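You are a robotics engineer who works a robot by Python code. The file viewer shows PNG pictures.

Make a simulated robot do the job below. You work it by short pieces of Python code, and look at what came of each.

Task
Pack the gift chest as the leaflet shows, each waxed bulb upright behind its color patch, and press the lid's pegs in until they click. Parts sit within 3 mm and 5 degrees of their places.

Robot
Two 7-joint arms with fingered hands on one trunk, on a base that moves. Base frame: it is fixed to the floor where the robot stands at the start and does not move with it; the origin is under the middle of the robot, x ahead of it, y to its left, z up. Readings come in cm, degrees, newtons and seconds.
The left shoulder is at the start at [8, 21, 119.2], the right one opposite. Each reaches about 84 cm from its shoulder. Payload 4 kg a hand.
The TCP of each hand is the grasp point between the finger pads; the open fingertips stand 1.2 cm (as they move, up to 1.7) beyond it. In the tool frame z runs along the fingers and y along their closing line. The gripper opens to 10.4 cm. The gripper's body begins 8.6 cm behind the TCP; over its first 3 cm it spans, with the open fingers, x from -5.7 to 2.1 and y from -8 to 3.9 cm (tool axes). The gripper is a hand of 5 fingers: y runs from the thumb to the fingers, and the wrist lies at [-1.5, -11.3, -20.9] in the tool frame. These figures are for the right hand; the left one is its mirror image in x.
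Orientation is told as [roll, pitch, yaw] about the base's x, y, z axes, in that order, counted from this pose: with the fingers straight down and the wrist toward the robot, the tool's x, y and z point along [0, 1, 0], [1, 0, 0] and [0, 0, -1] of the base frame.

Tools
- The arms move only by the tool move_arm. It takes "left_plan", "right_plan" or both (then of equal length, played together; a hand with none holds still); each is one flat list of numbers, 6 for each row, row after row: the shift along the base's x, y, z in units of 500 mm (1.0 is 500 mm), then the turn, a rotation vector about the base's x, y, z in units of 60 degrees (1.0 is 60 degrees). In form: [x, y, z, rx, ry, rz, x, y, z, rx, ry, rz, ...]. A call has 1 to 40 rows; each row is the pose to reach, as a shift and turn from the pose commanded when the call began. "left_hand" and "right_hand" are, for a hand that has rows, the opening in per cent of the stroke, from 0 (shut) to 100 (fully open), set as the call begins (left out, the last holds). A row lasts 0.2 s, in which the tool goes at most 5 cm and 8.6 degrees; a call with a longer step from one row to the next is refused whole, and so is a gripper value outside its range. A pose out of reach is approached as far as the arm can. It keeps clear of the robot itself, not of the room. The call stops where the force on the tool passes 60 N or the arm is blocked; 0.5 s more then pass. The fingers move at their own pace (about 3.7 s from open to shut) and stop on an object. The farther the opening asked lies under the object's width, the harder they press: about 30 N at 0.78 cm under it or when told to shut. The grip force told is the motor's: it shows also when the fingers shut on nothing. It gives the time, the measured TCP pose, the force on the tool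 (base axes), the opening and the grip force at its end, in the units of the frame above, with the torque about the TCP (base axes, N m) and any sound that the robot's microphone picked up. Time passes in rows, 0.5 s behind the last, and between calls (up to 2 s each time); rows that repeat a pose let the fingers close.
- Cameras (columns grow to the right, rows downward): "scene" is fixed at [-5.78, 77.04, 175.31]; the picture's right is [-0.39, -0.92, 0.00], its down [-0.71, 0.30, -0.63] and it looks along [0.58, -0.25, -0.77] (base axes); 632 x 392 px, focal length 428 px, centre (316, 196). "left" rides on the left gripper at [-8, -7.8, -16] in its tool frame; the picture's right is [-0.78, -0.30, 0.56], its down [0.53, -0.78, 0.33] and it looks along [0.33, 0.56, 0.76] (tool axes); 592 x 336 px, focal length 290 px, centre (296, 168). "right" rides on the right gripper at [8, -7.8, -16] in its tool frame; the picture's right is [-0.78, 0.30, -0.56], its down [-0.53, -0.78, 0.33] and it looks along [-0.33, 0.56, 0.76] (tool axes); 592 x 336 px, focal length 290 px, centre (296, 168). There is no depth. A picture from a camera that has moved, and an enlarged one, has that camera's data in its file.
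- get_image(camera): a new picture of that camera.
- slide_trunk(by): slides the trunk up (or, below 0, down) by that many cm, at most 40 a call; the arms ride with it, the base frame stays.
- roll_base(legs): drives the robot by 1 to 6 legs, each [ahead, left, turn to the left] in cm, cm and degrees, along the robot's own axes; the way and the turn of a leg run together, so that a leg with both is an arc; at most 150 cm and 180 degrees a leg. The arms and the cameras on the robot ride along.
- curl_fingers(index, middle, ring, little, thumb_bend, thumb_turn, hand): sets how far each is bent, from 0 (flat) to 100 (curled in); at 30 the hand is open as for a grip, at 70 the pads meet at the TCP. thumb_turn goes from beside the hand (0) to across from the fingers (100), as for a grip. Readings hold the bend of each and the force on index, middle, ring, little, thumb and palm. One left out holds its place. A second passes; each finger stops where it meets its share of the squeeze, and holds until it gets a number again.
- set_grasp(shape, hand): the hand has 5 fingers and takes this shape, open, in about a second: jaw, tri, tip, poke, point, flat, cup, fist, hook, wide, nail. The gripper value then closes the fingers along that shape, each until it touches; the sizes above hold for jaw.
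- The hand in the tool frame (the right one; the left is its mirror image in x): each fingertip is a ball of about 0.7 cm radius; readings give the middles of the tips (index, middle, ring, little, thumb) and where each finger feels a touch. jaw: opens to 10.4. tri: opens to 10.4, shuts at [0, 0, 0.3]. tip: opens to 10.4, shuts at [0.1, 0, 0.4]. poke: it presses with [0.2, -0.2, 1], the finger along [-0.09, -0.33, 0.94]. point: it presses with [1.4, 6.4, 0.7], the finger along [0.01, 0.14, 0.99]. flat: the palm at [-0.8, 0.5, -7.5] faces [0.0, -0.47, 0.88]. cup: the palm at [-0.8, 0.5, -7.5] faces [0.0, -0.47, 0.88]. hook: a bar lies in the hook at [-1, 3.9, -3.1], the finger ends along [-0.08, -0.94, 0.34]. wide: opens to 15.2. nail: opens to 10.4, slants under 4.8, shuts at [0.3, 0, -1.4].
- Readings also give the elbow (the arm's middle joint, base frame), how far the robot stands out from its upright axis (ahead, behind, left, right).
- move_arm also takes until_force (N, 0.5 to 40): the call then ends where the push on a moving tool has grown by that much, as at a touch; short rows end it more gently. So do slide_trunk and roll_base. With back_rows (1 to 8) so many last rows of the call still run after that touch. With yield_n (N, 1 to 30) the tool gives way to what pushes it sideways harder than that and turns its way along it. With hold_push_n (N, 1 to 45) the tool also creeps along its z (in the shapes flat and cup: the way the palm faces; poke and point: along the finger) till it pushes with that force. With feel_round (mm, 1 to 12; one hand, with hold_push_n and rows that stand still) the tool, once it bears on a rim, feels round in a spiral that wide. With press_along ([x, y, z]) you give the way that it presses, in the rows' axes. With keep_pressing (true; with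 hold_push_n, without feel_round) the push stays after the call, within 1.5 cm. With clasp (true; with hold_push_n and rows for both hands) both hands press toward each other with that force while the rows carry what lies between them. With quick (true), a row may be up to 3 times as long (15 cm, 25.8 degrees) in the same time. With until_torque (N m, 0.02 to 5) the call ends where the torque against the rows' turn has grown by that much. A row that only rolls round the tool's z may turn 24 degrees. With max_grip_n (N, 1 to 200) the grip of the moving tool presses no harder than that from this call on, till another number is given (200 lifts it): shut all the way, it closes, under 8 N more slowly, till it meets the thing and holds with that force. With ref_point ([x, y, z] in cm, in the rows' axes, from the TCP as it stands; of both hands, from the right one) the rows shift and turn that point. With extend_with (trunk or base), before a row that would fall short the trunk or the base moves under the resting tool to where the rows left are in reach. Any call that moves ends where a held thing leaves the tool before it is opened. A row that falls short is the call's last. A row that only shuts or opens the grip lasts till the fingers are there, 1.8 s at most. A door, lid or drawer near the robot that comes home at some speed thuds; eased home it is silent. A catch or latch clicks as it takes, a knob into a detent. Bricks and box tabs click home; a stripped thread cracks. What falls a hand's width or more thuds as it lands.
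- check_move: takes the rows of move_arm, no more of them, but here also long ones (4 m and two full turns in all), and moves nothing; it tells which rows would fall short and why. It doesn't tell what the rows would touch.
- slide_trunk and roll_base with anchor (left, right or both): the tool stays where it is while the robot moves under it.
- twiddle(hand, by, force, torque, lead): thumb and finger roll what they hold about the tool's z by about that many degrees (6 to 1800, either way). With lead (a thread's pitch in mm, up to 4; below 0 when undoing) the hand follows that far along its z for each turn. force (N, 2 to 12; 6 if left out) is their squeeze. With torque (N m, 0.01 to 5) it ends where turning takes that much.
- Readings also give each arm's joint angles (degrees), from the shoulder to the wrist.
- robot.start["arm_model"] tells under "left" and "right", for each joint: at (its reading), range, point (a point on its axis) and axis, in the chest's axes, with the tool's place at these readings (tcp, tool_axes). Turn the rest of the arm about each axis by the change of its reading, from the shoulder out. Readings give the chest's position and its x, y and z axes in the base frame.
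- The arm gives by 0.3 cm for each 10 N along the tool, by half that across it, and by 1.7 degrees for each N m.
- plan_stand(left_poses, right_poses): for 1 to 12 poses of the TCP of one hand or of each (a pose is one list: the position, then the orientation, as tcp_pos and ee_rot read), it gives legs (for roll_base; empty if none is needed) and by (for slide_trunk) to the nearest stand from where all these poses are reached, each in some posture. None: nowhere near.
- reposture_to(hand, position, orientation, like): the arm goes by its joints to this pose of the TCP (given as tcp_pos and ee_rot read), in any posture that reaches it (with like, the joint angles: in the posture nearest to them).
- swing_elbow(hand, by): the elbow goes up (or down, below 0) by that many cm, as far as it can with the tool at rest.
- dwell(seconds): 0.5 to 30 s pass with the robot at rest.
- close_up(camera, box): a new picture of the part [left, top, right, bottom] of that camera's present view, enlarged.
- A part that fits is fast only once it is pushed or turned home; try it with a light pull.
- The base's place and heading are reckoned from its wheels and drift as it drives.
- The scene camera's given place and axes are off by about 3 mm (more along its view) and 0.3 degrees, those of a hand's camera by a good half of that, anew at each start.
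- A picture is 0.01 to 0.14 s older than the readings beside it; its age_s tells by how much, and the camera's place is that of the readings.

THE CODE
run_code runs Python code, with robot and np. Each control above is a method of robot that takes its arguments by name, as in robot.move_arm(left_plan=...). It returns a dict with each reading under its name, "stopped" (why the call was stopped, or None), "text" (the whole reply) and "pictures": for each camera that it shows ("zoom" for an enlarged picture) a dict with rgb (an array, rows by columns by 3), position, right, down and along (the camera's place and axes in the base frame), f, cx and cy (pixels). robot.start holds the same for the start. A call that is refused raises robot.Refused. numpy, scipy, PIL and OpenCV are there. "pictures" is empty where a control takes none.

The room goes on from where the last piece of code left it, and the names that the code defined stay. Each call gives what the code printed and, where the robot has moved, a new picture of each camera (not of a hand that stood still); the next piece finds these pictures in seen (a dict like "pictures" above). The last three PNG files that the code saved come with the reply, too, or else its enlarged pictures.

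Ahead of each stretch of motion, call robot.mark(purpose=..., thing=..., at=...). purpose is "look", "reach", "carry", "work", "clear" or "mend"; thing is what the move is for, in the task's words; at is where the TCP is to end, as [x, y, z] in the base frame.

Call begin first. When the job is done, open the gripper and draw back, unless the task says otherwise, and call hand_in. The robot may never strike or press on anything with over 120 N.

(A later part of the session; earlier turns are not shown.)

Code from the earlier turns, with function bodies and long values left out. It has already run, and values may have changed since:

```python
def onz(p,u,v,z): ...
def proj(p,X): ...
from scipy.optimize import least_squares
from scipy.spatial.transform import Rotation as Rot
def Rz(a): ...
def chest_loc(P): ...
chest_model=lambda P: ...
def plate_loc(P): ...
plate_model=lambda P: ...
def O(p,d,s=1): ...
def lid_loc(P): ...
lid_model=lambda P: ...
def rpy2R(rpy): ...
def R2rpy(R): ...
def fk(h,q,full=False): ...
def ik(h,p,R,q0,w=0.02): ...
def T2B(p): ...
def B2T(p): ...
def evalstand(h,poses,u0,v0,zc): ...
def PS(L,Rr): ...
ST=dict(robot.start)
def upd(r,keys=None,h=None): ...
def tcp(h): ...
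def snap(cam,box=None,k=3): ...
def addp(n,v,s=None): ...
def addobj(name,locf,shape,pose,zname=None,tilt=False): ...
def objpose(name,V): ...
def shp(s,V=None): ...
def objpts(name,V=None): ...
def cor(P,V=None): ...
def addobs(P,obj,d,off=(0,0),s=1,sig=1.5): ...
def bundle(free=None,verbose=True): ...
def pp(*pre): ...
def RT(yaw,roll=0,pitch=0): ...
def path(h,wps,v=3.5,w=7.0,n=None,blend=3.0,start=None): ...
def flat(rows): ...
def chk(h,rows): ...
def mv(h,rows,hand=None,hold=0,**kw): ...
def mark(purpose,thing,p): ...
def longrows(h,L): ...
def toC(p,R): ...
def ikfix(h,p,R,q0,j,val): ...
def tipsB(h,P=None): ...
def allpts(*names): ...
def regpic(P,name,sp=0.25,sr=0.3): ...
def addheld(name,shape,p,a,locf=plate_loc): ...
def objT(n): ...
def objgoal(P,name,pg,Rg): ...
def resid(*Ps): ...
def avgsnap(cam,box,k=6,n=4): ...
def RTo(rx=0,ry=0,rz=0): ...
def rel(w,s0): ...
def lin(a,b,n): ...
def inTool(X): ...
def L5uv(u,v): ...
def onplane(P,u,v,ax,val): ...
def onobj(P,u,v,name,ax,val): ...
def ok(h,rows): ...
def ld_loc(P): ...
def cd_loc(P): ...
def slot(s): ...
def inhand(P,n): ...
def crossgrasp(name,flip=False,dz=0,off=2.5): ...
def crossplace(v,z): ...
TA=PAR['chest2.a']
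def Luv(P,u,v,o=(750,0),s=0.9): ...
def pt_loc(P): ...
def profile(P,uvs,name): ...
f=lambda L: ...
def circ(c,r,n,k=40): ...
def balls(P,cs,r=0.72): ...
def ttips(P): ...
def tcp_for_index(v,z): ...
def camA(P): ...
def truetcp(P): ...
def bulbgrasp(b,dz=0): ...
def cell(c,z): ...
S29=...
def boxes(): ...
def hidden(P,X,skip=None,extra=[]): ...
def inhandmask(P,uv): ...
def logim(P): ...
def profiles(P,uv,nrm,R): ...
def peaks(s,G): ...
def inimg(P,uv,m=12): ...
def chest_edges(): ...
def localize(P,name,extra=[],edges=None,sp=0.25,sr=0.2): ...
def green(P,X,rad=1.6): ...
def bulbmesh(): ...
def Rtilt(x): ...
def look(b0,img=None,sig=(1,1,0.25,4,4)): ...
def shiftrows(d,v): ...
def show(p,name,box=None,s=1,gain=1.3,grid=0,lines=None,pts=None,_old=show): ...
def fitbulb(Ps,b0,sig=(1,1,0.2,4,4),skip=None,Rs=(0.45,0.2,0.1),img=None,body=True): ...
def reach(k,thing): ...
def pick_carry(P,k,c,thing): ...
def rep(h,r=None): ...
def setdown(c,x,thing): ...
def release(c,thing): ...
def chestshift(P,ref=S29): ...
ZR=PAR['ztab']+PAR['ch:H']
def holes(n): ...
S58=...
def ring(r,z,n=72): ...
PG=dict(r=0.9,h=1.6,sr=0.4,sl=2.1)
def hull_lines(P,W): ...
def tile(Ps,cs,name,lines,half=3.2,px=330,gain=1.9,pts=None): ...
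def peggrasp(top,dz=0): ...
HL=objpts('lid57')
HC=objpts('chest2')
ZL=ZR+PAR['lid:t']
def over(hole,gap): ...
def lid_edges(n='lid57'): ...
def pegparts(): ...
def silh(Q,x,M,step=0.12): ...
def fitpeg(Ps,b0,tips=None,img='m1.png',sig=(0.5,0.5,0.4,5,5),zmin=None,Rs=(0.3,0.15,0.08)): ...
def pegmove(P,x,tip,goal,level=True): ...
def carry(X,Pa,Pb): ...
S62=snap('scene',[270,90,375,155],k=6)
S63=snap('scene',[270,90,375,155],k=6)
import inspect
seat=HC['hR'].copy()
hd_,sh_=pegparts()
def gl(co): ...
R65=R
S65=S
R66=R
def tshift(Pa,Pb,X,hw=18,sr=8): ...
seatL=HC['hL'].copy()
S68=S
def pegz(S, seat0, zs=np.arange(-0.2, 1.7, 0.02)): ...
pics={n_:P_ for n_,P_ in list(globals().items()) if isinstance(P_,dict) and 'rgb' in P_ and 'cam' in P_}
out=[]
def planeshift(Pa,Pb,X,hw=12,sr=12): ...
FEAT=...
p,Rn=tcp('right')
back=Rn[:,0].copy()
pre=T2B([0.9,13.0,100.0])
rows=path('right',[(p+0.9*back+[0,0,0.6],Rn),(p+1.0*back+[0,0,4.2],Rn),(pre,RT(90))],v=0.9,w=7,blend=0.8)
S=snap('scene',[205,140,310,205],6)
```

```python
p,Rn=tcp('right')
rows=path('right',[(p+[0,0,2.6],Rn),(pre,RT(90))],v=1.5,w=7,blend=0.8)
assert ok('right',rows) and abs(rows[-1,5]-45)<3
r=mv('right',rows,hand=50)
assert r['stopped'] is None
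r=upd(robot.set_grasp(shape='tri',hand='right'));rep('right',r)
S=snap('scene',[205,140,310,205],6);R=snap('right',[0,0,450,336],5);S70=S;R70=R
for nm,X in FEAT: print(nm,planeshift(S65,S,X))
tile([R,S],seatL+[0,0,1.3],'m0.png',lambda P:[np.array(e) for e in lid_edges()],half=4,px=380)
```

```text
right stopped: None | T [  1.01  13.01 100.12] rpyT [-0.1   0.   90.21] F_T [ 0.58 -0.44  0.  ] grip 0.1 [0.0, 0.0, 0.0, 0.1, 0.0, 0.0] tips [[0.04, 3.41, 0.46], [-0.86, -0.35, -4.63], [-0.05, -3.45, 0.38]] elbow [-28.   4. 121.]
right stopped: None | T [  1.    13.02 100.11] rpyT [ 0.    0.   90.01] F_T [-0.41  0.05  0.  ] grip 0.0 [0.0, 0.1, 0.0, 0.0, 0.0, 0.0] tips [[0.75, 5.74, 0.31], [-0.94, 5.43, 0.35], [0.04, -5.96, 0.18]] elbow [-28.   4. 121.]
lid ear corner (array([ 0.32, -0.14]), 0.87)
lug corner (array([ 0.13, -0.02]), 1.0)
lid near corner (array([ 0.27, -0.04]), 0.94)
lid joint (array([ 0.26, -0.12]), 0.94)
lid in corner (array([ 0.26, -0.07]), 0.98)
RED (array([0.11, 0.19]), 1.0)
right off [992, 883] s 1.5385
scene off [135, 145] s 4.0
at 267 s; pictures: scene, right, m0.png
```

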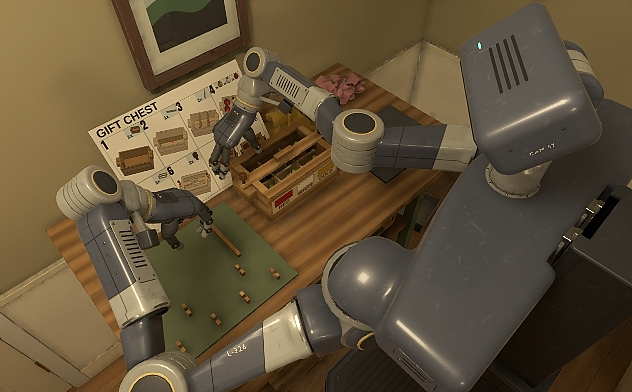

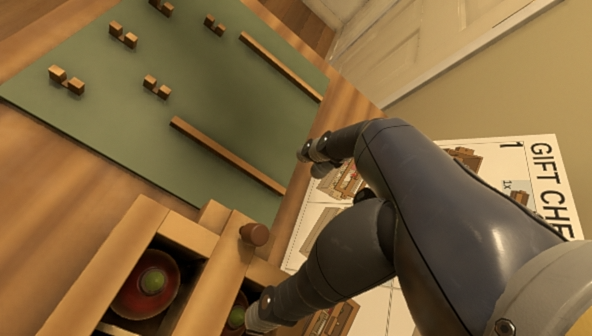

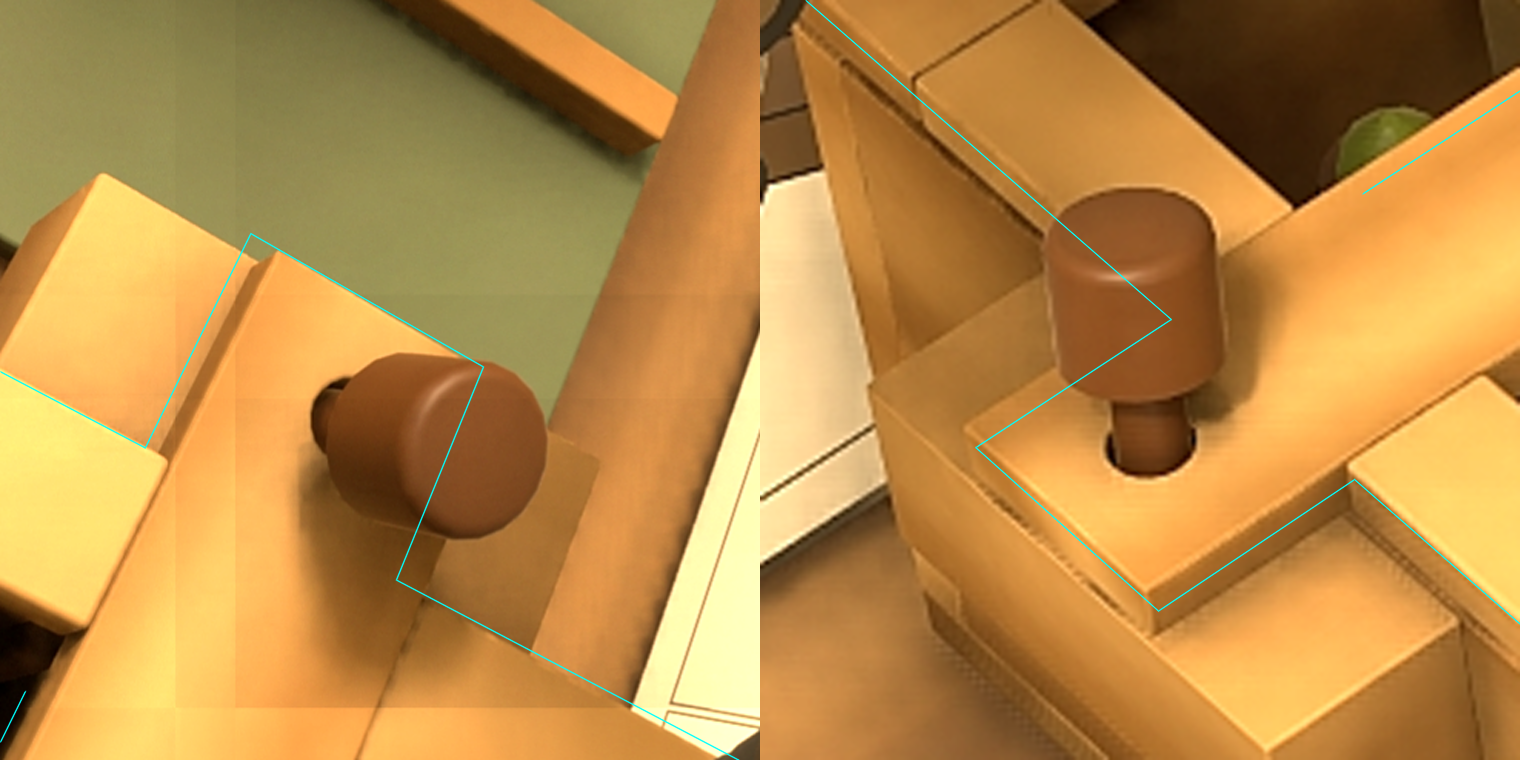

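```python
SF=snap('scene',[222,95,350,232],6);SF70=SF
LF=[(-1.5,14.9,ZL),(1.5,14.9,ZL),(-8,12,ZL),(-1.6,10.2,ZL),(-6.1,10.2,ZL),(6.1,10.2,ZL),(8,12,ZL),(6.1,-10.2,ZL),(-6.1,-10.2,ZL),(1.6,-10.2,ZL),(-1.6,-10.2,ZL),(8,-12,ZL),(-8,-12,ZL)]
CF=[(-3.5,14.9,ZR),(3.5,14.9,ZR),(-8.4,10.7,90.6),(-8.4,4.6,87.6),(-8.4,-4.6,90.6),(-8.4,-10.6,90.6),(-8.4,7.6,86),(-8.4,-7.6,86),(-8.4,0,86),(-3.5,-14.9,ZR)]
def rigid(Pa,Pb,F,verbose=False):
    A_=[];b_=[]
    for f_ in F:
        try: d,c_=planeshift(Pa,Pb,T2B(f_),hw=14,sr=12)
        except Exception: continue
        if verbose: print(f_,d,c_)
        if c_>0.85: A_+=[[1,0,-f_[1]],[0,1,f_[0]]];b_+=list(d)
    A_=np.array(A_);b_=np.array(b_);rr=least_squares(lambda x:(A_@x-b_)/0.02,np.zeros(3),loss='cauchy');x=rr.x
    print('shift',x[:2].round(3),'turn',np.degrees(x[2]).round(2),'n',len(b_)//2,'med',(np.median(abs(rr.fun))*0.02).round(3),'at hL',(x[:2]+[-13.47*x[2],0]).round(3),'at hR',(x[:2]+[13.47*x[2],0]).round(3))
    return x
xl=rigid(S58,SF,LF,True);xc=rigid(S29,SF,CF,True)
def moved(X,x):
    t=B2T(X);return T2B([t[0]+x[0]-t[1]*x[2],t[1]+x[1]+t[0]*x[2],t[2]])
def lidE(x): return [(moved(a,x),moved(b,x)) for a,b in lid_edges()]
localize(R70,'R70',edges=lidE(xl))
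x70,tip70=fitpeg([R70,S70],T2B([0.5,13.3,94.5]),None,sig=(0.5,0.5,0.4,20,20),zmin=ZL+0.2,Rs=(0.4,0.3,0.15,0.08,0.08))
```

```text
(-1.5, 14.9, 93.20258033339752) [-0.72 -0.07] 0.38
(1.5, 14.9, 93.20258033339752) [0.43 0.31] 0.31
(-8, 12, 93.20258033339752) [ 0.26 -0.03] 0.94
(-1.6, 10.2, 93.20258033339752) [ 0.25 -0.11] 0.99
(-6.1, 10.2, 93.20258033339752) [ 0.26 -0.07] 0.98
(6.1, 10.2, 93.20258033339752) [ 0.27 -0.2 ] 0.97
(8, 12, 93.20258033339752) [ 0.47 -0.56] 0.61
(6.1, -10.2, 93.20258033339752) [ 0.04 -0.19] 0.98
(-6.1, -10.2, 93.20258033339752) [ 0.03 -0.06] 0.99
(1.6, -10.2, 93.20258033339752) [ 0.03 -0.16] 0.97
(-1.6, -10.2, 93.20258033339752) [ 0.03 -0.11] 0.99
(8, -12, 93.20258033339752) [ 0.09 -0.22] 0.78
(-8, -12, 93.20258033339752) [-0.25  0.45] 0.18
shift [ 0.14 -0.13] turn -0.63 n 8 med 0.004 at hL [ 0.29 -0.13] at hR [-0.   -0.13]
(-3.5, 14.9, 92.4229613122061) [ 0.11 -0.02] 0.98
(3.5, 14.9, 92.4229613122061) [-0.  0.] 0.82
(-8.4, 10.7, 90.6) [0.1  0.01] 1.0
(-8.4, 4.6, 87.6) [0.08 0.  ] 1.0
(-8.4, -4.6, 90.6) [0.04 0.  ] 0.99
(-8.4, -10.6, 90.6) [0.02 0.48] 0.62
(-8.4, 7.6, 86) [0.1  0.02] 0.99
(-8.4, -7.6, 86) [0.03 0.01] 0.99
(-8.4, 0, 86) [0.06 0.  ] 0.99
(-3.5, -14.9, 92.4229613122061) [ 0.89 -0.1 ] 0.09
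shift [ 0.06 -0.03] turn -0.22 n 7 med 0.003 at hL [ 0.11 -0.03] at hR [ 0.01 -0.03]
R70 n 86 / 96 med 1.1 [ 0.03 -0.12  0.   -0.01  0.08  0.08]
peg head bottom T [ 0.57 13.08 94.13] tip T [ 0.26 13.45 92.08] tilt [10.14  8.43] n [86, 86] med 0.026
right off [1069, 1007] s 1.976
scene off [166, 179] s 5.0
at 267 s; pictures: m1.png
```

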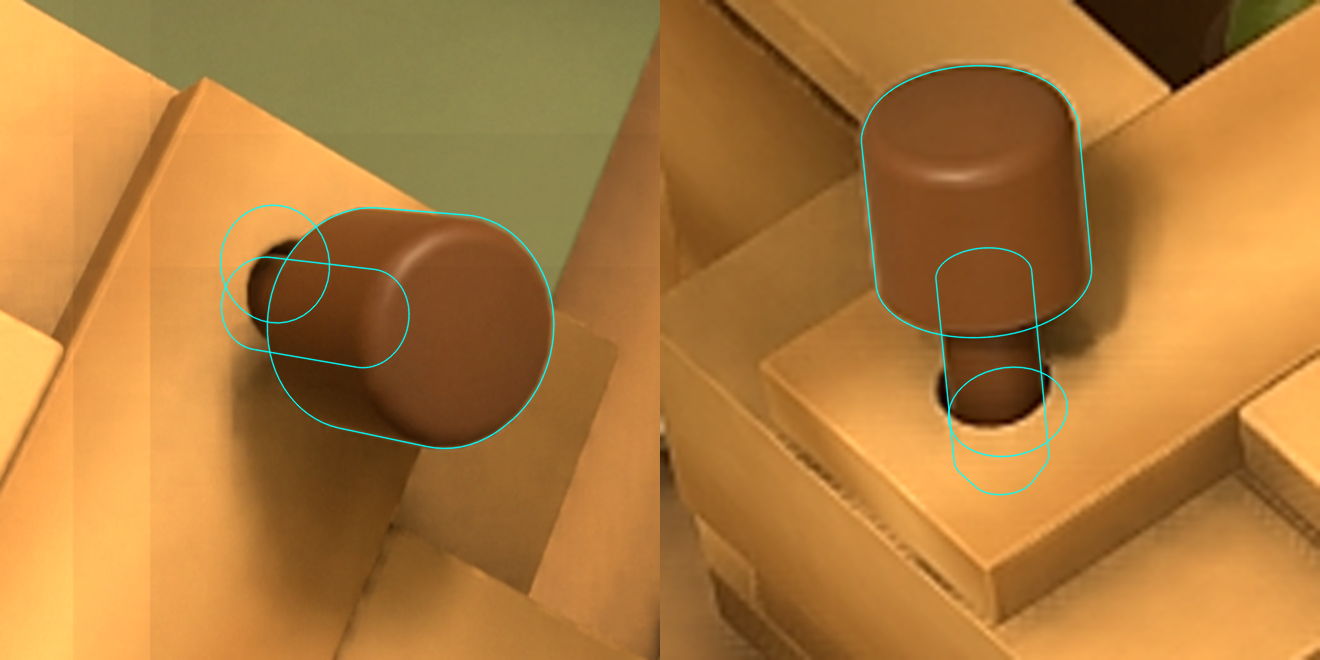

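```python
bias=Rz(TA)@np.array([-0.08,0.05,0.1])
ax=Rtilt(x70)@[0,0,1];hb=x70[:3]+bias;tp=hb+ax*PG['h'];tipT=hb-ax*PG['sl']
dRt=Rtilt(x70)@Rz(-TA);RG=dRt@RT(90)
pg=tp-RG@np.array([0.02,-0.12,-0.15])
rows=path('right',[(pg+ax*2.5,RG),(pg,RG)],n=12,blend=1,start=truetcp(R70));print(rows[-1],B2T(pg))
assert ok('right',rows) and np.abs(rows[-1]).max()<15
mark('mend','second peg',pg)
r=mv('right',rows,hand=31)
S=snap('scene',[205,140,310,205],6);R=snap('right',[0,0,450,336],5);localize(R,'R71',edges=lidE(xl));R71=R;S71=S
x71,tip71=fitpeg([R,S],x70[:3],ttips(R)[[0,1,4]],sig=(0.5,0.5,0.4,20,20),zmin=ZL+0.2,Rs=(0.4,0.3,0.15,0.08,0.08))
pt,Rt=truetcp(R)
for nm,xx in (('70',x70),('71',x71)):
    print(nm,'top in tool',Rt.T@(xx[:3]+Rtilt(xx)@[0,0,1.6]-pt),'mid',Rt.T@(xx[:3]+Rtilt(xx)@[0,0,1.0]-pt))
```

```text
[-0.14  0.01 -4.36  6.48 11.37  0.01] [ 0.72 12.99 95.66]
right stopped: None | T [ 0.78 12.91 95.87] rpyT [  8.1  -10.2   89.41] F_T [-0.34  0.24 -0.4 ] grip 0.1 [0.0, 0.0, 0.1, 0.0, 0.1, 0.0] tips [[0.85, 2.31, 0.45], [-0.9, 2.34, 0.51], [0.0, -2.38, 0.35]] elbow [-25.   0. 118.]
R71 n 74 / 74 med 0.48 [ 0.1  -0.1  -0.   -0.04  0.24 -0.02]
peg head bottom T [ 0.59 13.13 94.13] tip T [ 0.33 13.6  92.1 ] tilt [12.98  7.27] n [87, 72] med 0.017
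right off [1188, 969] s 1.7188
scene off [165, 179] s 5.0
70 top in tool [-0.1  -0.05  0.1 ] mid [-0.09 -0.05  0.7 ]
71 top in tool [-0.09 -0.08  0.11] mid [-0.1  -0.05  0.71]
at 271 s; pictures: scene, right, m1.png
```

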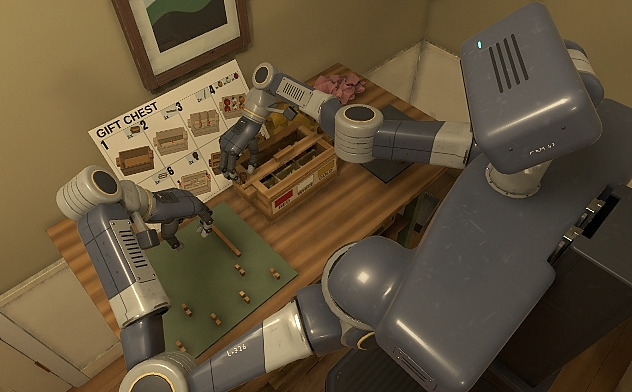

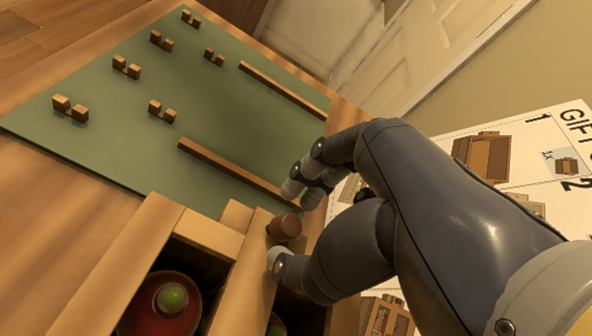

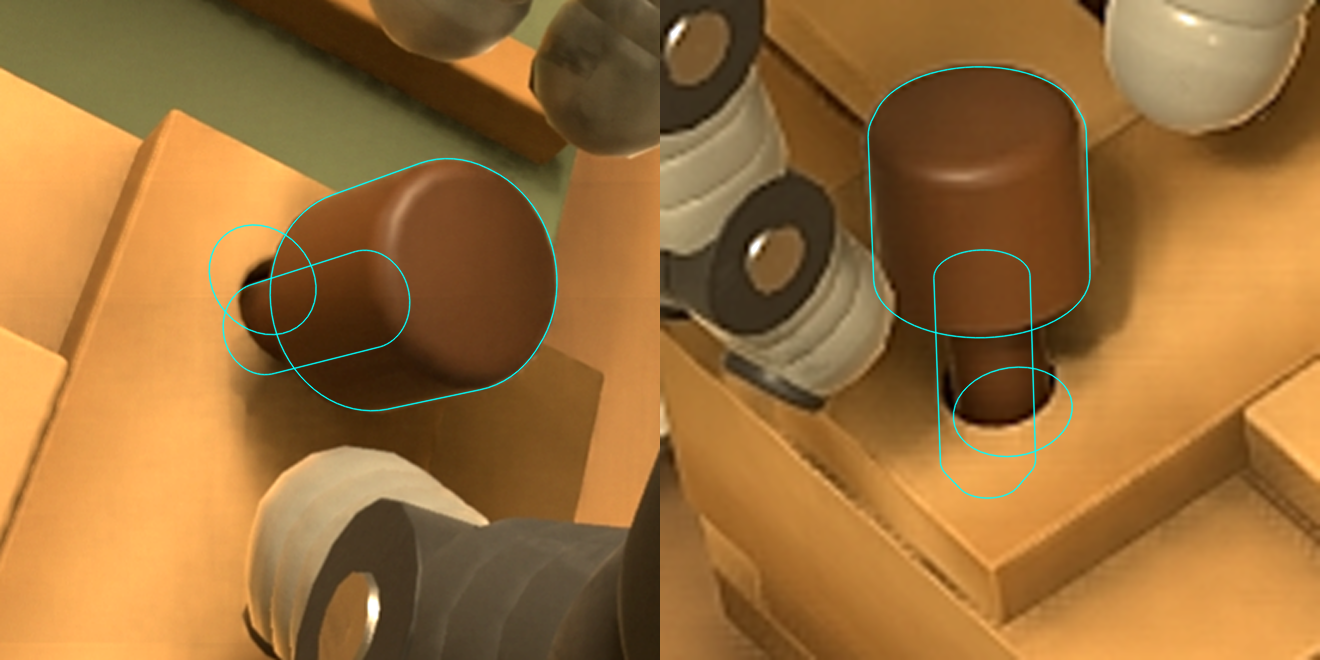

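```python
d6=np.r_[Rt@np.array([-0.05,0.05,0.27]),0,0,0]
r=mv('right',[d6]*4,hand=0,max_grip_n=9)
S=snap('scene',[205,140,310,205],6);R=snap('right',[0,0,450,336],5);localize(R,'R72',edges=lidE(xl));R72=R;S72=S
for nm,X in FEAT[:5]: print(nm,planeshift(S70,S,X))
x72,tip72=fitpeg([R,S],x70[:3],ttips(R)[[0,1,4]],sig=(0.5,0.5,0.4,20,20),zmin=ZL+0.2,Rs=(0.4,0.3,0.2,0.15,0.08))
pt,Rt=truetcp(R)
print('top in tool',Rt.T@(x72[:3]+Rtilt(x72)@[0,0,1.6]-pt),ST['right_touch'])
```

```text
right stopped: None | T [ 0.74 13.14 95.73] rpyT [  8.1  -10.2   89.31] F_T [-0.28  0.11  1.5 ] grip 2.3 [0.8, 1.1, 0.0, 0.0, 1.7, 0.0] tips [[0.86, 1.13, 0.43], [-0.91, 1.17, 0.45], [0.0, -1.55, 0.28]] elbow [-25.   0. 118.]
    {'left_mean force': [-0.17, 0.21, -0.02], 'right_mean force': [0.07, -0.04, -0.17]}
R72 n 73 / 73 med 0.5 [ 0.08 -0.18  0.05 -0.06  0.3  -0.  ]
lid ear corner (array([-0.,  0.]), 0.96)
lug corner (array([-0.,  0.]), 1.0)
lid near corner (array([-0.,  0.]), 1.0)
lid joint (array([-0.,  0.]), 1.0)
lid in corner (array([-0.,  0.]), 1.0)
peg head bottom T [ 0.41 12.8  94.13] tip T [-0.04 12.64 92.08] tilt [-4.31 12.29] n [32, 32] med 0.061
right off [1171, 982] s 1.6751
scene off [174, 177] s 5.0
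top in tool [-0.04 -0.02 -0.09] [[0.44, 0.75, 0.41], [-0.5, 0.6, 0.5], None, None, [0.06, -0.87, 0.45]]
at 272 s; pictures: scene, right, m1.png
```

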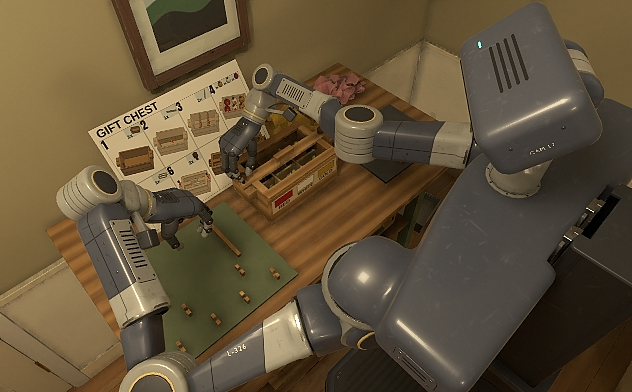

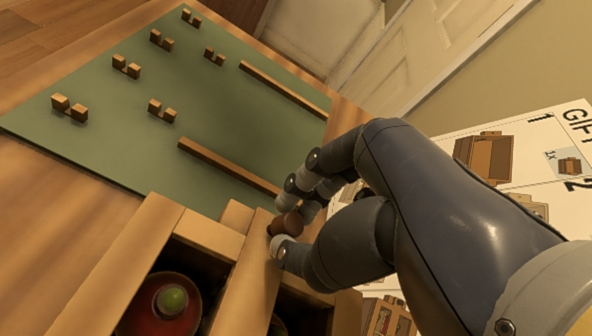

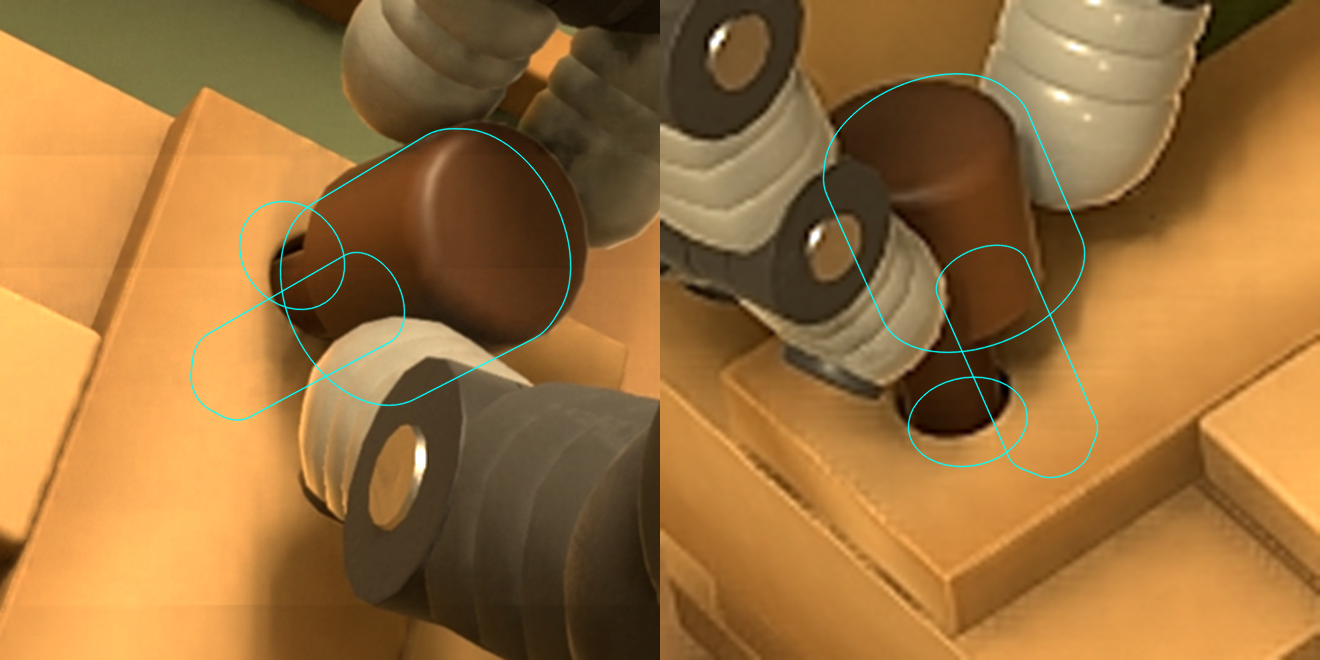

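```python
src=inspect.getsource(fitpeg).replace("def fitpeg(","def fitpeg2(").replace("x0=np.array([*b0,0,0.])","x0=np.array(b0,float)").replace("circ(HL['hR'],0.5,[0,0,1])+circ(HL['hL'],0.5,[0,0,1])","circ(moved(HL['hL'],xl),0.48,[0,0,1])")
exec(src)
cen=pt+Rt@np.array([0,-0.05,0.45]);print('head centre by tool',B2T(cen))
a_=B2T(cen)-np.array([0.22,13.46,92.1]);a_/=np.linalg.norm(a_)
xi=np.r_[T2B(np.array([0.22,13.46,92.1])+2.1*a_),-np.degrees(a_[1]),np.degrees(a_[0])];print(xi[3:])
tt=ttips(R);tips=np.vstack([tt[[0,1,4]],tt[0]+Rt@[0,0.8,-0.8],tt[0]+Rt@[0,1.5,-1.6],tt[0]+Rt@[0,2,-2.5]])
x72,tip72=fitpeg2([R,S],xi,tips,sig=(0.2,0.2,0.15,4,4),zmin=ZL+0.2,Rs=(0.2,0.15,0.1,0.08))
print('top in tool',Rt.T@(x72[:3]+Rtilt(x72)@[0,0,1.6]-pt))
```

```text
head centre by tool [ 0.63 12.99 95.16]
[8.63 7.57]
peg head bottom T [ 0.55 13.15 94.14] tip T [ 0.23 13.43 92.09] tilt [7.7  8.96] n [29, 36] med 0.006
right off [1190, 968] s 1.701
scene off [165, 179] s 5.0
top in tool [-0.09 -0.   -0.12]
at 272 s; pictures: m1.png
```

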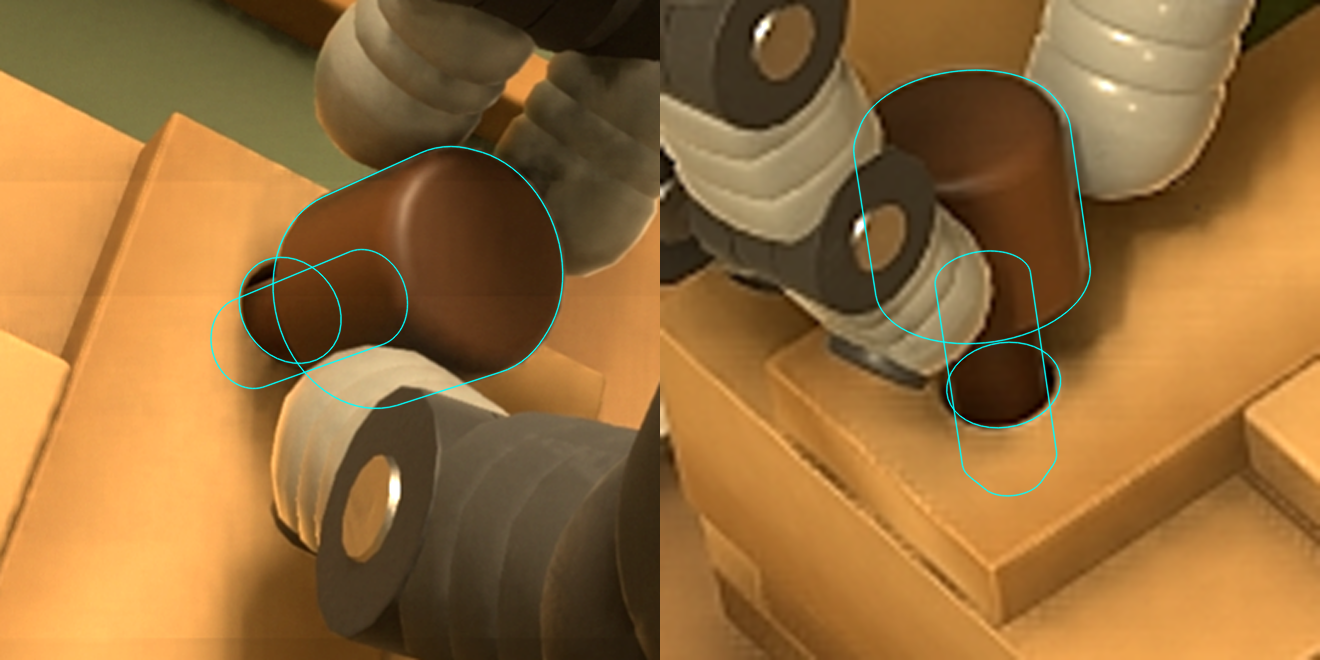

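```python
piv=tip72+0.2*(Rtilt(x72)@[0,0,1]);rv=Rot.from_matrix(Rz(TA)@Rtilt(x72).T).as_rotvec()
rows=[]
for f_ in (0.12,0.35,0.62,0.87,1):
    dR=Rot.from_rotvec(rv*f_).as_matrix();rows.append(rel((piv+dR@(pt-piv),dR@Rt),(pt,Rt)))
print(rows[-1]);assert np.abs(rows[-1][:3]).max()<1 and np.abs(rows[-1]).max()<14
r=mv('right',rows)
S=snap('scene',[205,140,310,205],6);R=snap('right',[0,0,450,336],5);R73=R;S73=S
sh={nm:planeshift(S70,S,X) for nm,X in FEAT[:5]};print(sh)
def lidnow(S):
    ds=[(f_,*planeshift(S70,S,T2B(f_),hw=14)) for f_ in [(-1.5,14.9,ZL),(-8,12,ZL),(-1.6,10.2,ZL),(-6.1,10.2,ZL)]]
    A_=[[1,0,13.47]];b_=[0]
    for f_,d,c_ in ds:
        if c_>0.85: A_+=[[1,0,-f_[1]],[0,1,f_[0]]];b_+=list(d)
    x=xl+np.linalg.lstsq(np.array(A_),np.array(b_),rcond=None)[0];print('lid hole',B2T(moved(HL['hL'],x)));return x
xl73=lidnow(S)
localize(R,'R73',edges=lidE(xl73))
def refit(R,S,xp,Rp):
    hb=carry(xp[:3],Rp,R);a_=Rz(-TA)@(carry(xp[:3]+Rtilt(xp)@[0,0,1],Rp,R)-hb);pt,Rt=truetcp(R)
    xi=np.r_[hb,-np.degrees(a_[1]),np.degrees(a_[0])];print('carried',B2T(hb),xi[3:])
    tt=ttips(R);tips=np.vstack([tt[[0,1,4]],tt[0]+Rt@[0,0.8,-0.8],tt[0]+Rt@[0,1.5,-1.6],tt[0]+Rt@[0,2,-2.5]])
    x,tip=fitpeg2([R,S],xi,tips,sig=(0.15,0.15,0.15,3,3),zmin=ZL+0.2,Rs=(0.2,0.15,0.1,0.08))
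    print('top in tool',Rt.T@(x[:3]+Rtilt(x)@[0,0,1.6]-pt));return x,tip
x73,tip73=refit(R,S,x72,R72)
```

```text
[ -0.65   0.23   0.06  -3.96 -11.13   0.  ]
right stopped: None | T [ 0.12 13.47 95.65] rpyT [-0.8  -2.7  90.31] F_T [ 0.66  0.6  -0.1 ] grip 9.0 [4.6, 5.3, 0.0, 0.0, 8.0, 0.0] tips [[0.86, 1.13, 0.43], [-0.86, 1.04, 0.33], [-0.08, -1.47, 0.18]] elbow [-28.   5. 119.]
{'lid ear corner': (array([-0.04,  0.02]), 0.75), 'lug corner': (array([-0.,  0.]), 1.0), 'lid near corner': (array([-0.02,  0.02]), 0.99), 'lid joint': (array([-0.01,  0.03]), 0.99), 'lid in corner': (array([-0.02,  0.02]), 0.99)}
lid hole [ 0.23 13.35 93.18]
R73 n 70 / 70 med 0.48 [-0.02 -0.18 -0.12  0.02  0.07  0.09]
carried [ 0.21 13.47 94.06] [ 0.08 -0.05]
peg head bottom T [ 0.24 13.5  94.16] tip T [ 0.36 13.53 92.06] tilt [ 0.68 -3.08] n [26, 35] med 0.01
right off [1191, 956] s 1.701
scene off [163, 187] s 5.0
top in tool [-0.04  0.02 -0.21]
at 273 s; pictures: scene, right, m1.png
```

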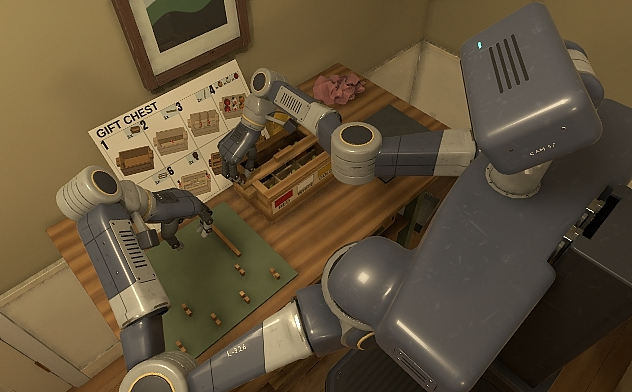

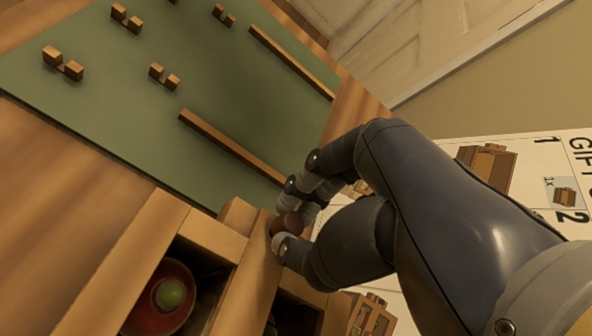

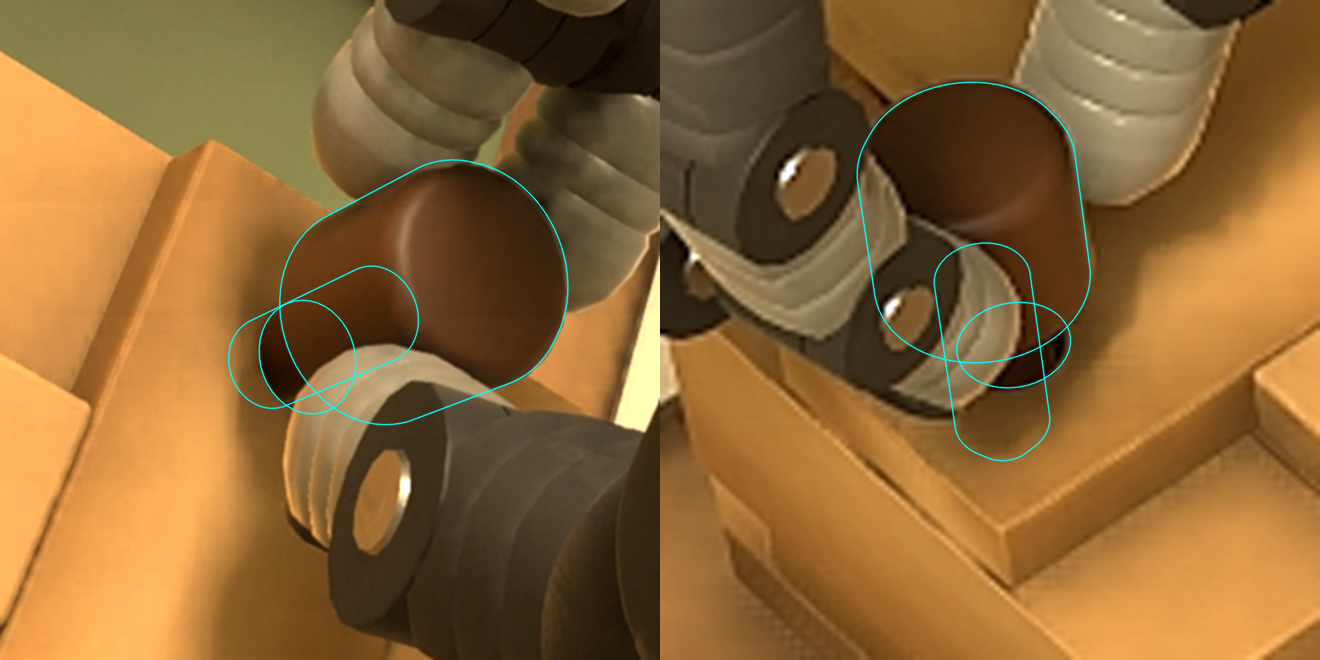

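```python
p=tcp('right')[0]
mark('work','second peg',p+[0,0,-0.6])
dv=Rz(TA)@np.array([-0.03,-0.04,0])
rows=[np.r_[(dv+[0,0,-0.9])*(i+1)/6,0,0,0] for i in range(6)]
r=mv('right',rows,until_force=10)
S=snap('scene',[205,140,310,205],6);R=snap('right',[0,0,450,336],5);R74=R;S74=S
print({nm:planeshift(S70,S,X) for nm,X in FEAT[:5]})
xl74=lidnow(S);localize(R,'R74',edges=lidE(xl74))
x74,tip74=refit(R,S,x73,R73)
```

```text
right stopped: None | T [ 0.08 13.55 95.13] rpyT [-0.9  -2.9  90.21] F_T [ 0.09 -0.04  7.6 ] grip 9.5 [5.2, 5.9, 0.1, 0.0, 9.4, 0.1] tips [[0.86, 1.13, 0.43], [-0.86, 1.04, 0.33], [-0.08, -1.47, 0.18]] elbow [-29.   5. 118.]
{'lid ear corner': (array([-0.06,  0.02]), 0.66), 'lug corner': (array([-0.  ,  0.02]), 0.98), 'lid near corner': (array([-0.02,  0.02]), 0.98), 'lid joint': (array([-0.03,  0.03]), 0.99), 'lid in corner': (array([-0.02,  0.02]), 0.99)}
lid hole [ 0.22 13.35 93.18]
R74 n 66 / 68 med 0.48 [ 0.03 -0.16 -0.05  0.01  0.06 -0.05]
carried [ 0.25 13.48 93.67] [ 0.9  -3.24]
peg head bottom T [ 0.06 13.17 93.8 ] tip T [-0.04 12.8  91.74] tilt [-10.25   2.77] n [18, 30] med 0.026
right off [1175, 964] s 1.6667
scene off [173, 191] s 5.0
top in tool [-0.02  0.02 -0.32]
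at 275 s; pictures: scene, right, m1.png
```

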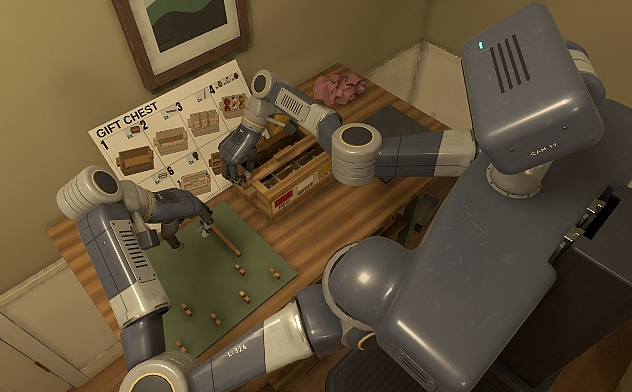

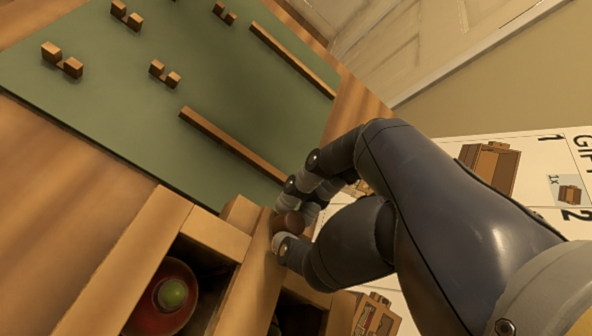

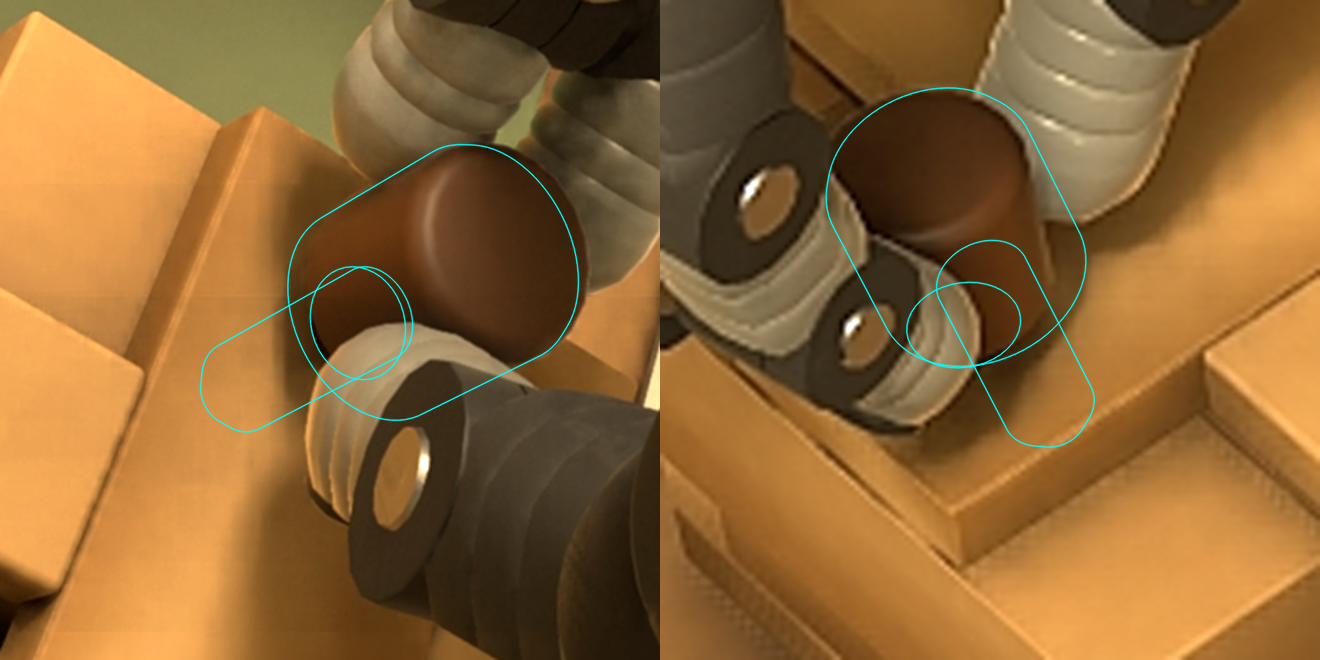

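```python
FD=np.array([-0.09,-0.33,0.94]);FD/=np.linalg.norm(FD);PK=np.array([0.2,-0.2,1.0])
def Rpoke(yaw):
    Ry=RT(yaw);return Rot.align_vectors([[0,0,-1]],[Ry@FD])[0].as_matrix()@Ry
def poke(X,yaw): Rp=Rpoke(yaw);return X-Rp@PK,Rp
topL=T2B([0.17,13.44,ZL+1.6]);topR=T2B([0.02,-13.5,ZL+1.6])
s0=tcp('right')
test=[rel(w,s0) for w in [poke(topL+[0,0,2.6],80),poke(topL+[0,0,-1.2],80),poke(topL+[0,0,3],80),poke(topR+[0,0,3],55),poke(topR+[0,0,-1.2],55)]]
assert ok('right',test)
mark('clear','second peg',s0[0]+[0,0,2.5])
r=mv('right',[np.r_[0,0,0.15,0,0,0]]*2,hand=31)
p,Rn=tcp('right');w_=poke(topL+[0,0,2.6],80)
rows=path('right',[(p+[0,0,2.2],Rn),w_],v=1.5,w=6,blend=0.6);print(rows[-1]);assert np.abs(rows[-1]).max()<25
mark('reach','second peg',poke(topL+[0,0,0.6],80)[0])
r=mv('right',rows)
assert r['stopped'] is None
r=upd(robot.set_grasp(shape='poke',hand='right'));rep('right',r);print(ST['right_fingertips'],ST['right_bend'])
S=snap('scene',[205,140,310,205],6);R=snap('right',[0,0,450,336],5);R75=R;S75=S
xl75=lidnow(S);localize(R,'R75',edges=lidE(xl75))
seatL=topL-[0,0,1.6];gz=pegz(S,seatL);print('gap',gz,'tips',[B2T(t) for t in ttips(R)])
x75,tip75=fitpeg2([R,S],np.r_[seatL+[0,0,gz],0,0],ttips(R)[[0]],sig=(0.15,0.15,0.15,3,3),zmin=ZL+0.2,Rs=(0.2,0.15,0.1,0.08),img=None)
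tile([R,S],topL+[0,0,1],'m1.png',lambda P:hull_lines(P,x75[:3]+hd_@Rtilt(x75).T)+circ(ttips(R)[0],0.7,cor(P)['position']-ttips(R)[0]),half=4.5,px=380)
```

```text
right stopped: None | T [ 0.07 13.51 94.69] rpyT [-0.7  -2.7  90.21] F_T [-0.06  0.13 -0.2 ] grip 0.1 [0.0, 0.0, 0.1, 0.1, 0.1, 0.1] tips [[0.96, 1.8, 0.38], [-0.94, 1.92, 0.3], [0.03, -2.12, 0.27]] elbow [-29.   5. 118.]
[ 0.44 -0.11  3.7  14.3  10.35 -9.87]
right stopped: None | T [ 0.5  13.22 98.69] rpyT [  5.5  -19.1   78.81] F_T [-0.17 -0.15  0.3 ] grip 0.0 [0.1, 0.0, 0.0, 0.1, 0.0, 0.0] tips [[0.91, 2.32, 0.41], [-0.91, 2.25, 0.41], [-0.01, -2.43, 0.35]] elbow [-28.   4. 121.]
right stopped: None | T [ 0.47 13.23 98.66] rpyT [  5.5  -19.    79.01] F_T [-0.15  0.17 -0.9 ] grip 0.2 [0.0, 0.0, 0.1, 0.0, 0.0, 0.0] tips [[0.17, 0.46, 0.43], [-0.89, -0.31, -4.15], [1.32, 0.04, -3.98]] elbow [-28.   4. 121.]
[[0.17, 0.46, 0.43], [-0.89, -0.31, -4.15], [-2.51, -0.6, -5.13], [-3.79, -0.75, -5.62], [1.32, 0.04, -3.98]] [68.0, 89.0, 92.0, 92.0, 100.0, 91.0]
lid hole [ 0.22 13.35 93.18]
R75 n 58 / 61 med 0.4 [-0.07  0.01 -0.25 -0.01  0.14  0.02]
gap 0.6199999999999997 tips [array([ 0.36, 13.76, 98.14]), array([  1.43,  11.32, 102.09]), array([  3.  ,  10.46, 102.76]), array([  4.25,   9.95, 103.04]), array([ -0.68,  12.06, 102.25])]
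peg head bottom T [ 0.2  13.43 93.76] tip T [ 0.21 13.44 91.66] tilt [ 0.23 -0.38] n [70, 86] med 0.015
right off [1034, 872] s 1.2141
scene off [116, 109] s 3.5185
at 279 s; pictures: scene, right, m1.png
```

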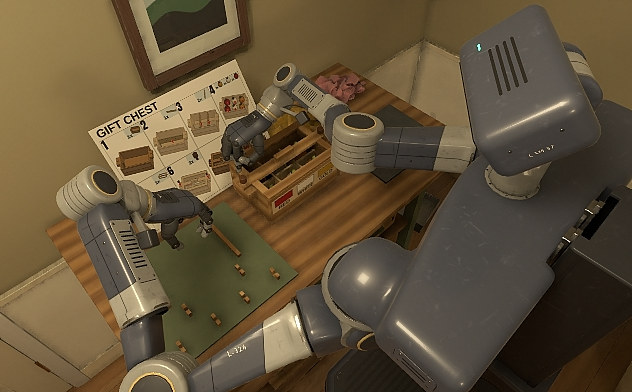

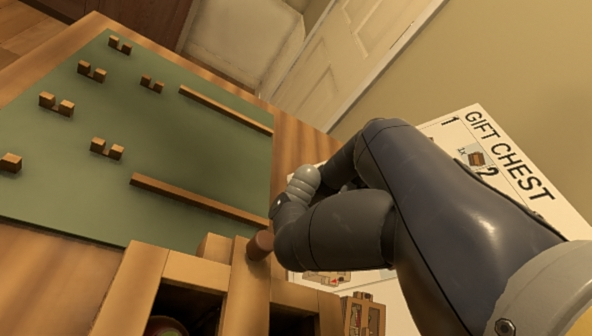

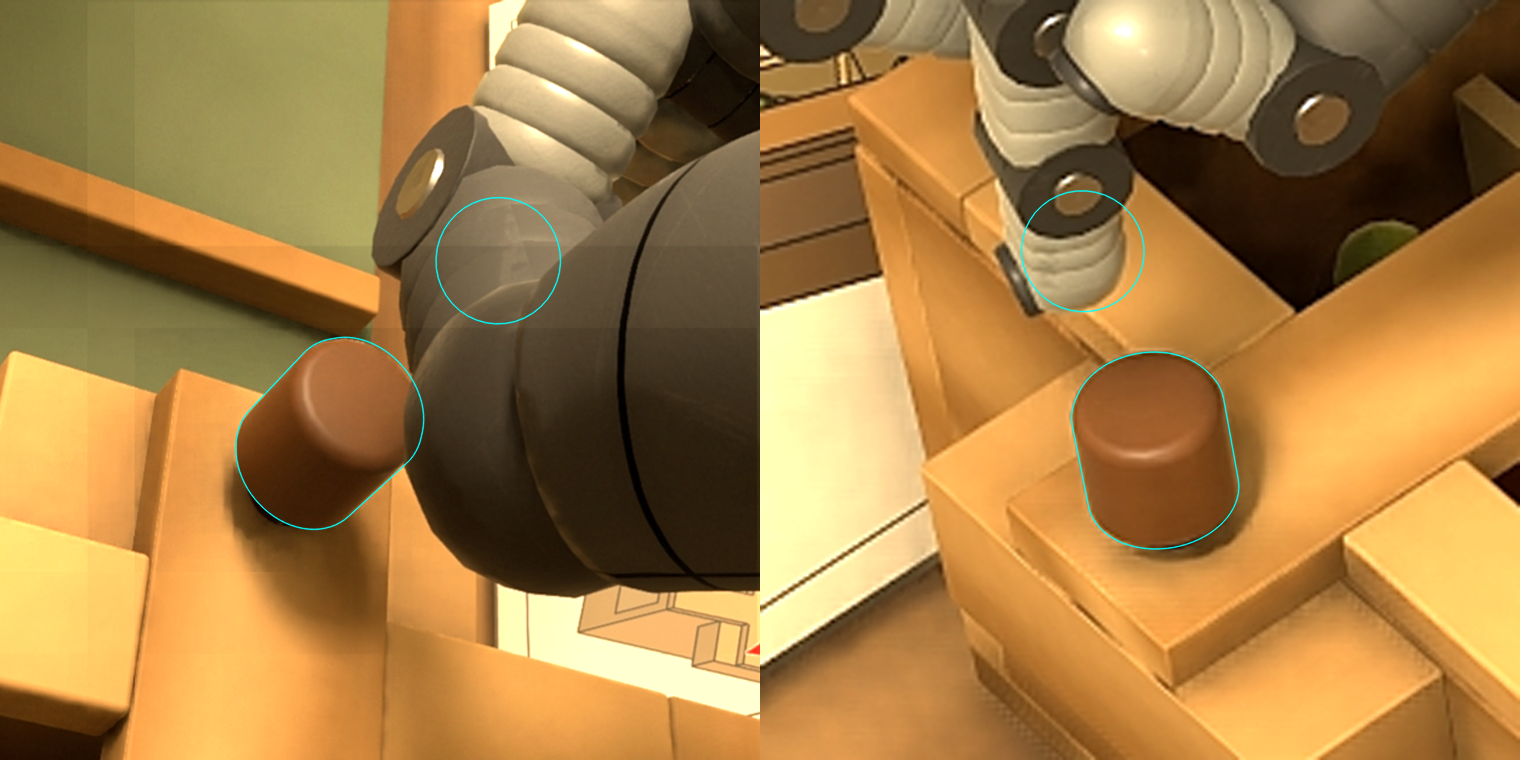

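```python
d6=np.r_[Rz(TA)@np.array([-0.26,-0.48,-1.7]),0,0,0]
r=mv('right',[d6*f_ for f_ in (0.25,0.7,1)])
S=snap('scene',[205,140,310,205],6);R=snap('right',[0,0,450,336],5);localize(R,'R76',edges=lidE(xl75))
print('tip',B2T(ttips(R)[0]),ST['right_fingertips'])
tile([R,S],topL+[0,0,.8],'m1.png',lambda P:hull_lines(P,x75[:3]+hd_@Rtilt(x75).T)+circ(ttips(R)[0],0.7,cor(P)['position']-ttips(R)[0]),half=3.5,px=380)
```

```text
right stopped: None | T [ 0.28 12.69 96.86] rpyT [  5.5  -19.    79.01] F_T [ 0.7  0.7 -0.7] grip 0.0 [0.0, 0.1, 0.0, 0.1, 0.1, 0.1] tips [[0.3, 0.11, 0.28], [-0.98, -0.42, -4.67], [0.65, -0.33, -4.07]] elbow [-28.   4. 119.]
R76 n 60 / 64 med 0.53 [ 0.18  0.04 -0.15  0.05  0.04  0.12]
tip [ 0.04 13.01 96.4 ] [[0.3, 0.11, 0.28], [-0.98, -0.42, -4.67], [-2.5, -0.71, -5.42], [-3.67, -0.87, -6.06], [0.65, -0.33, -4.07]]
right off [1161, 858] s 1.52
scene off [141, 136] s 4.5238
at 280 s; pictures: scene, right, m1.png
```

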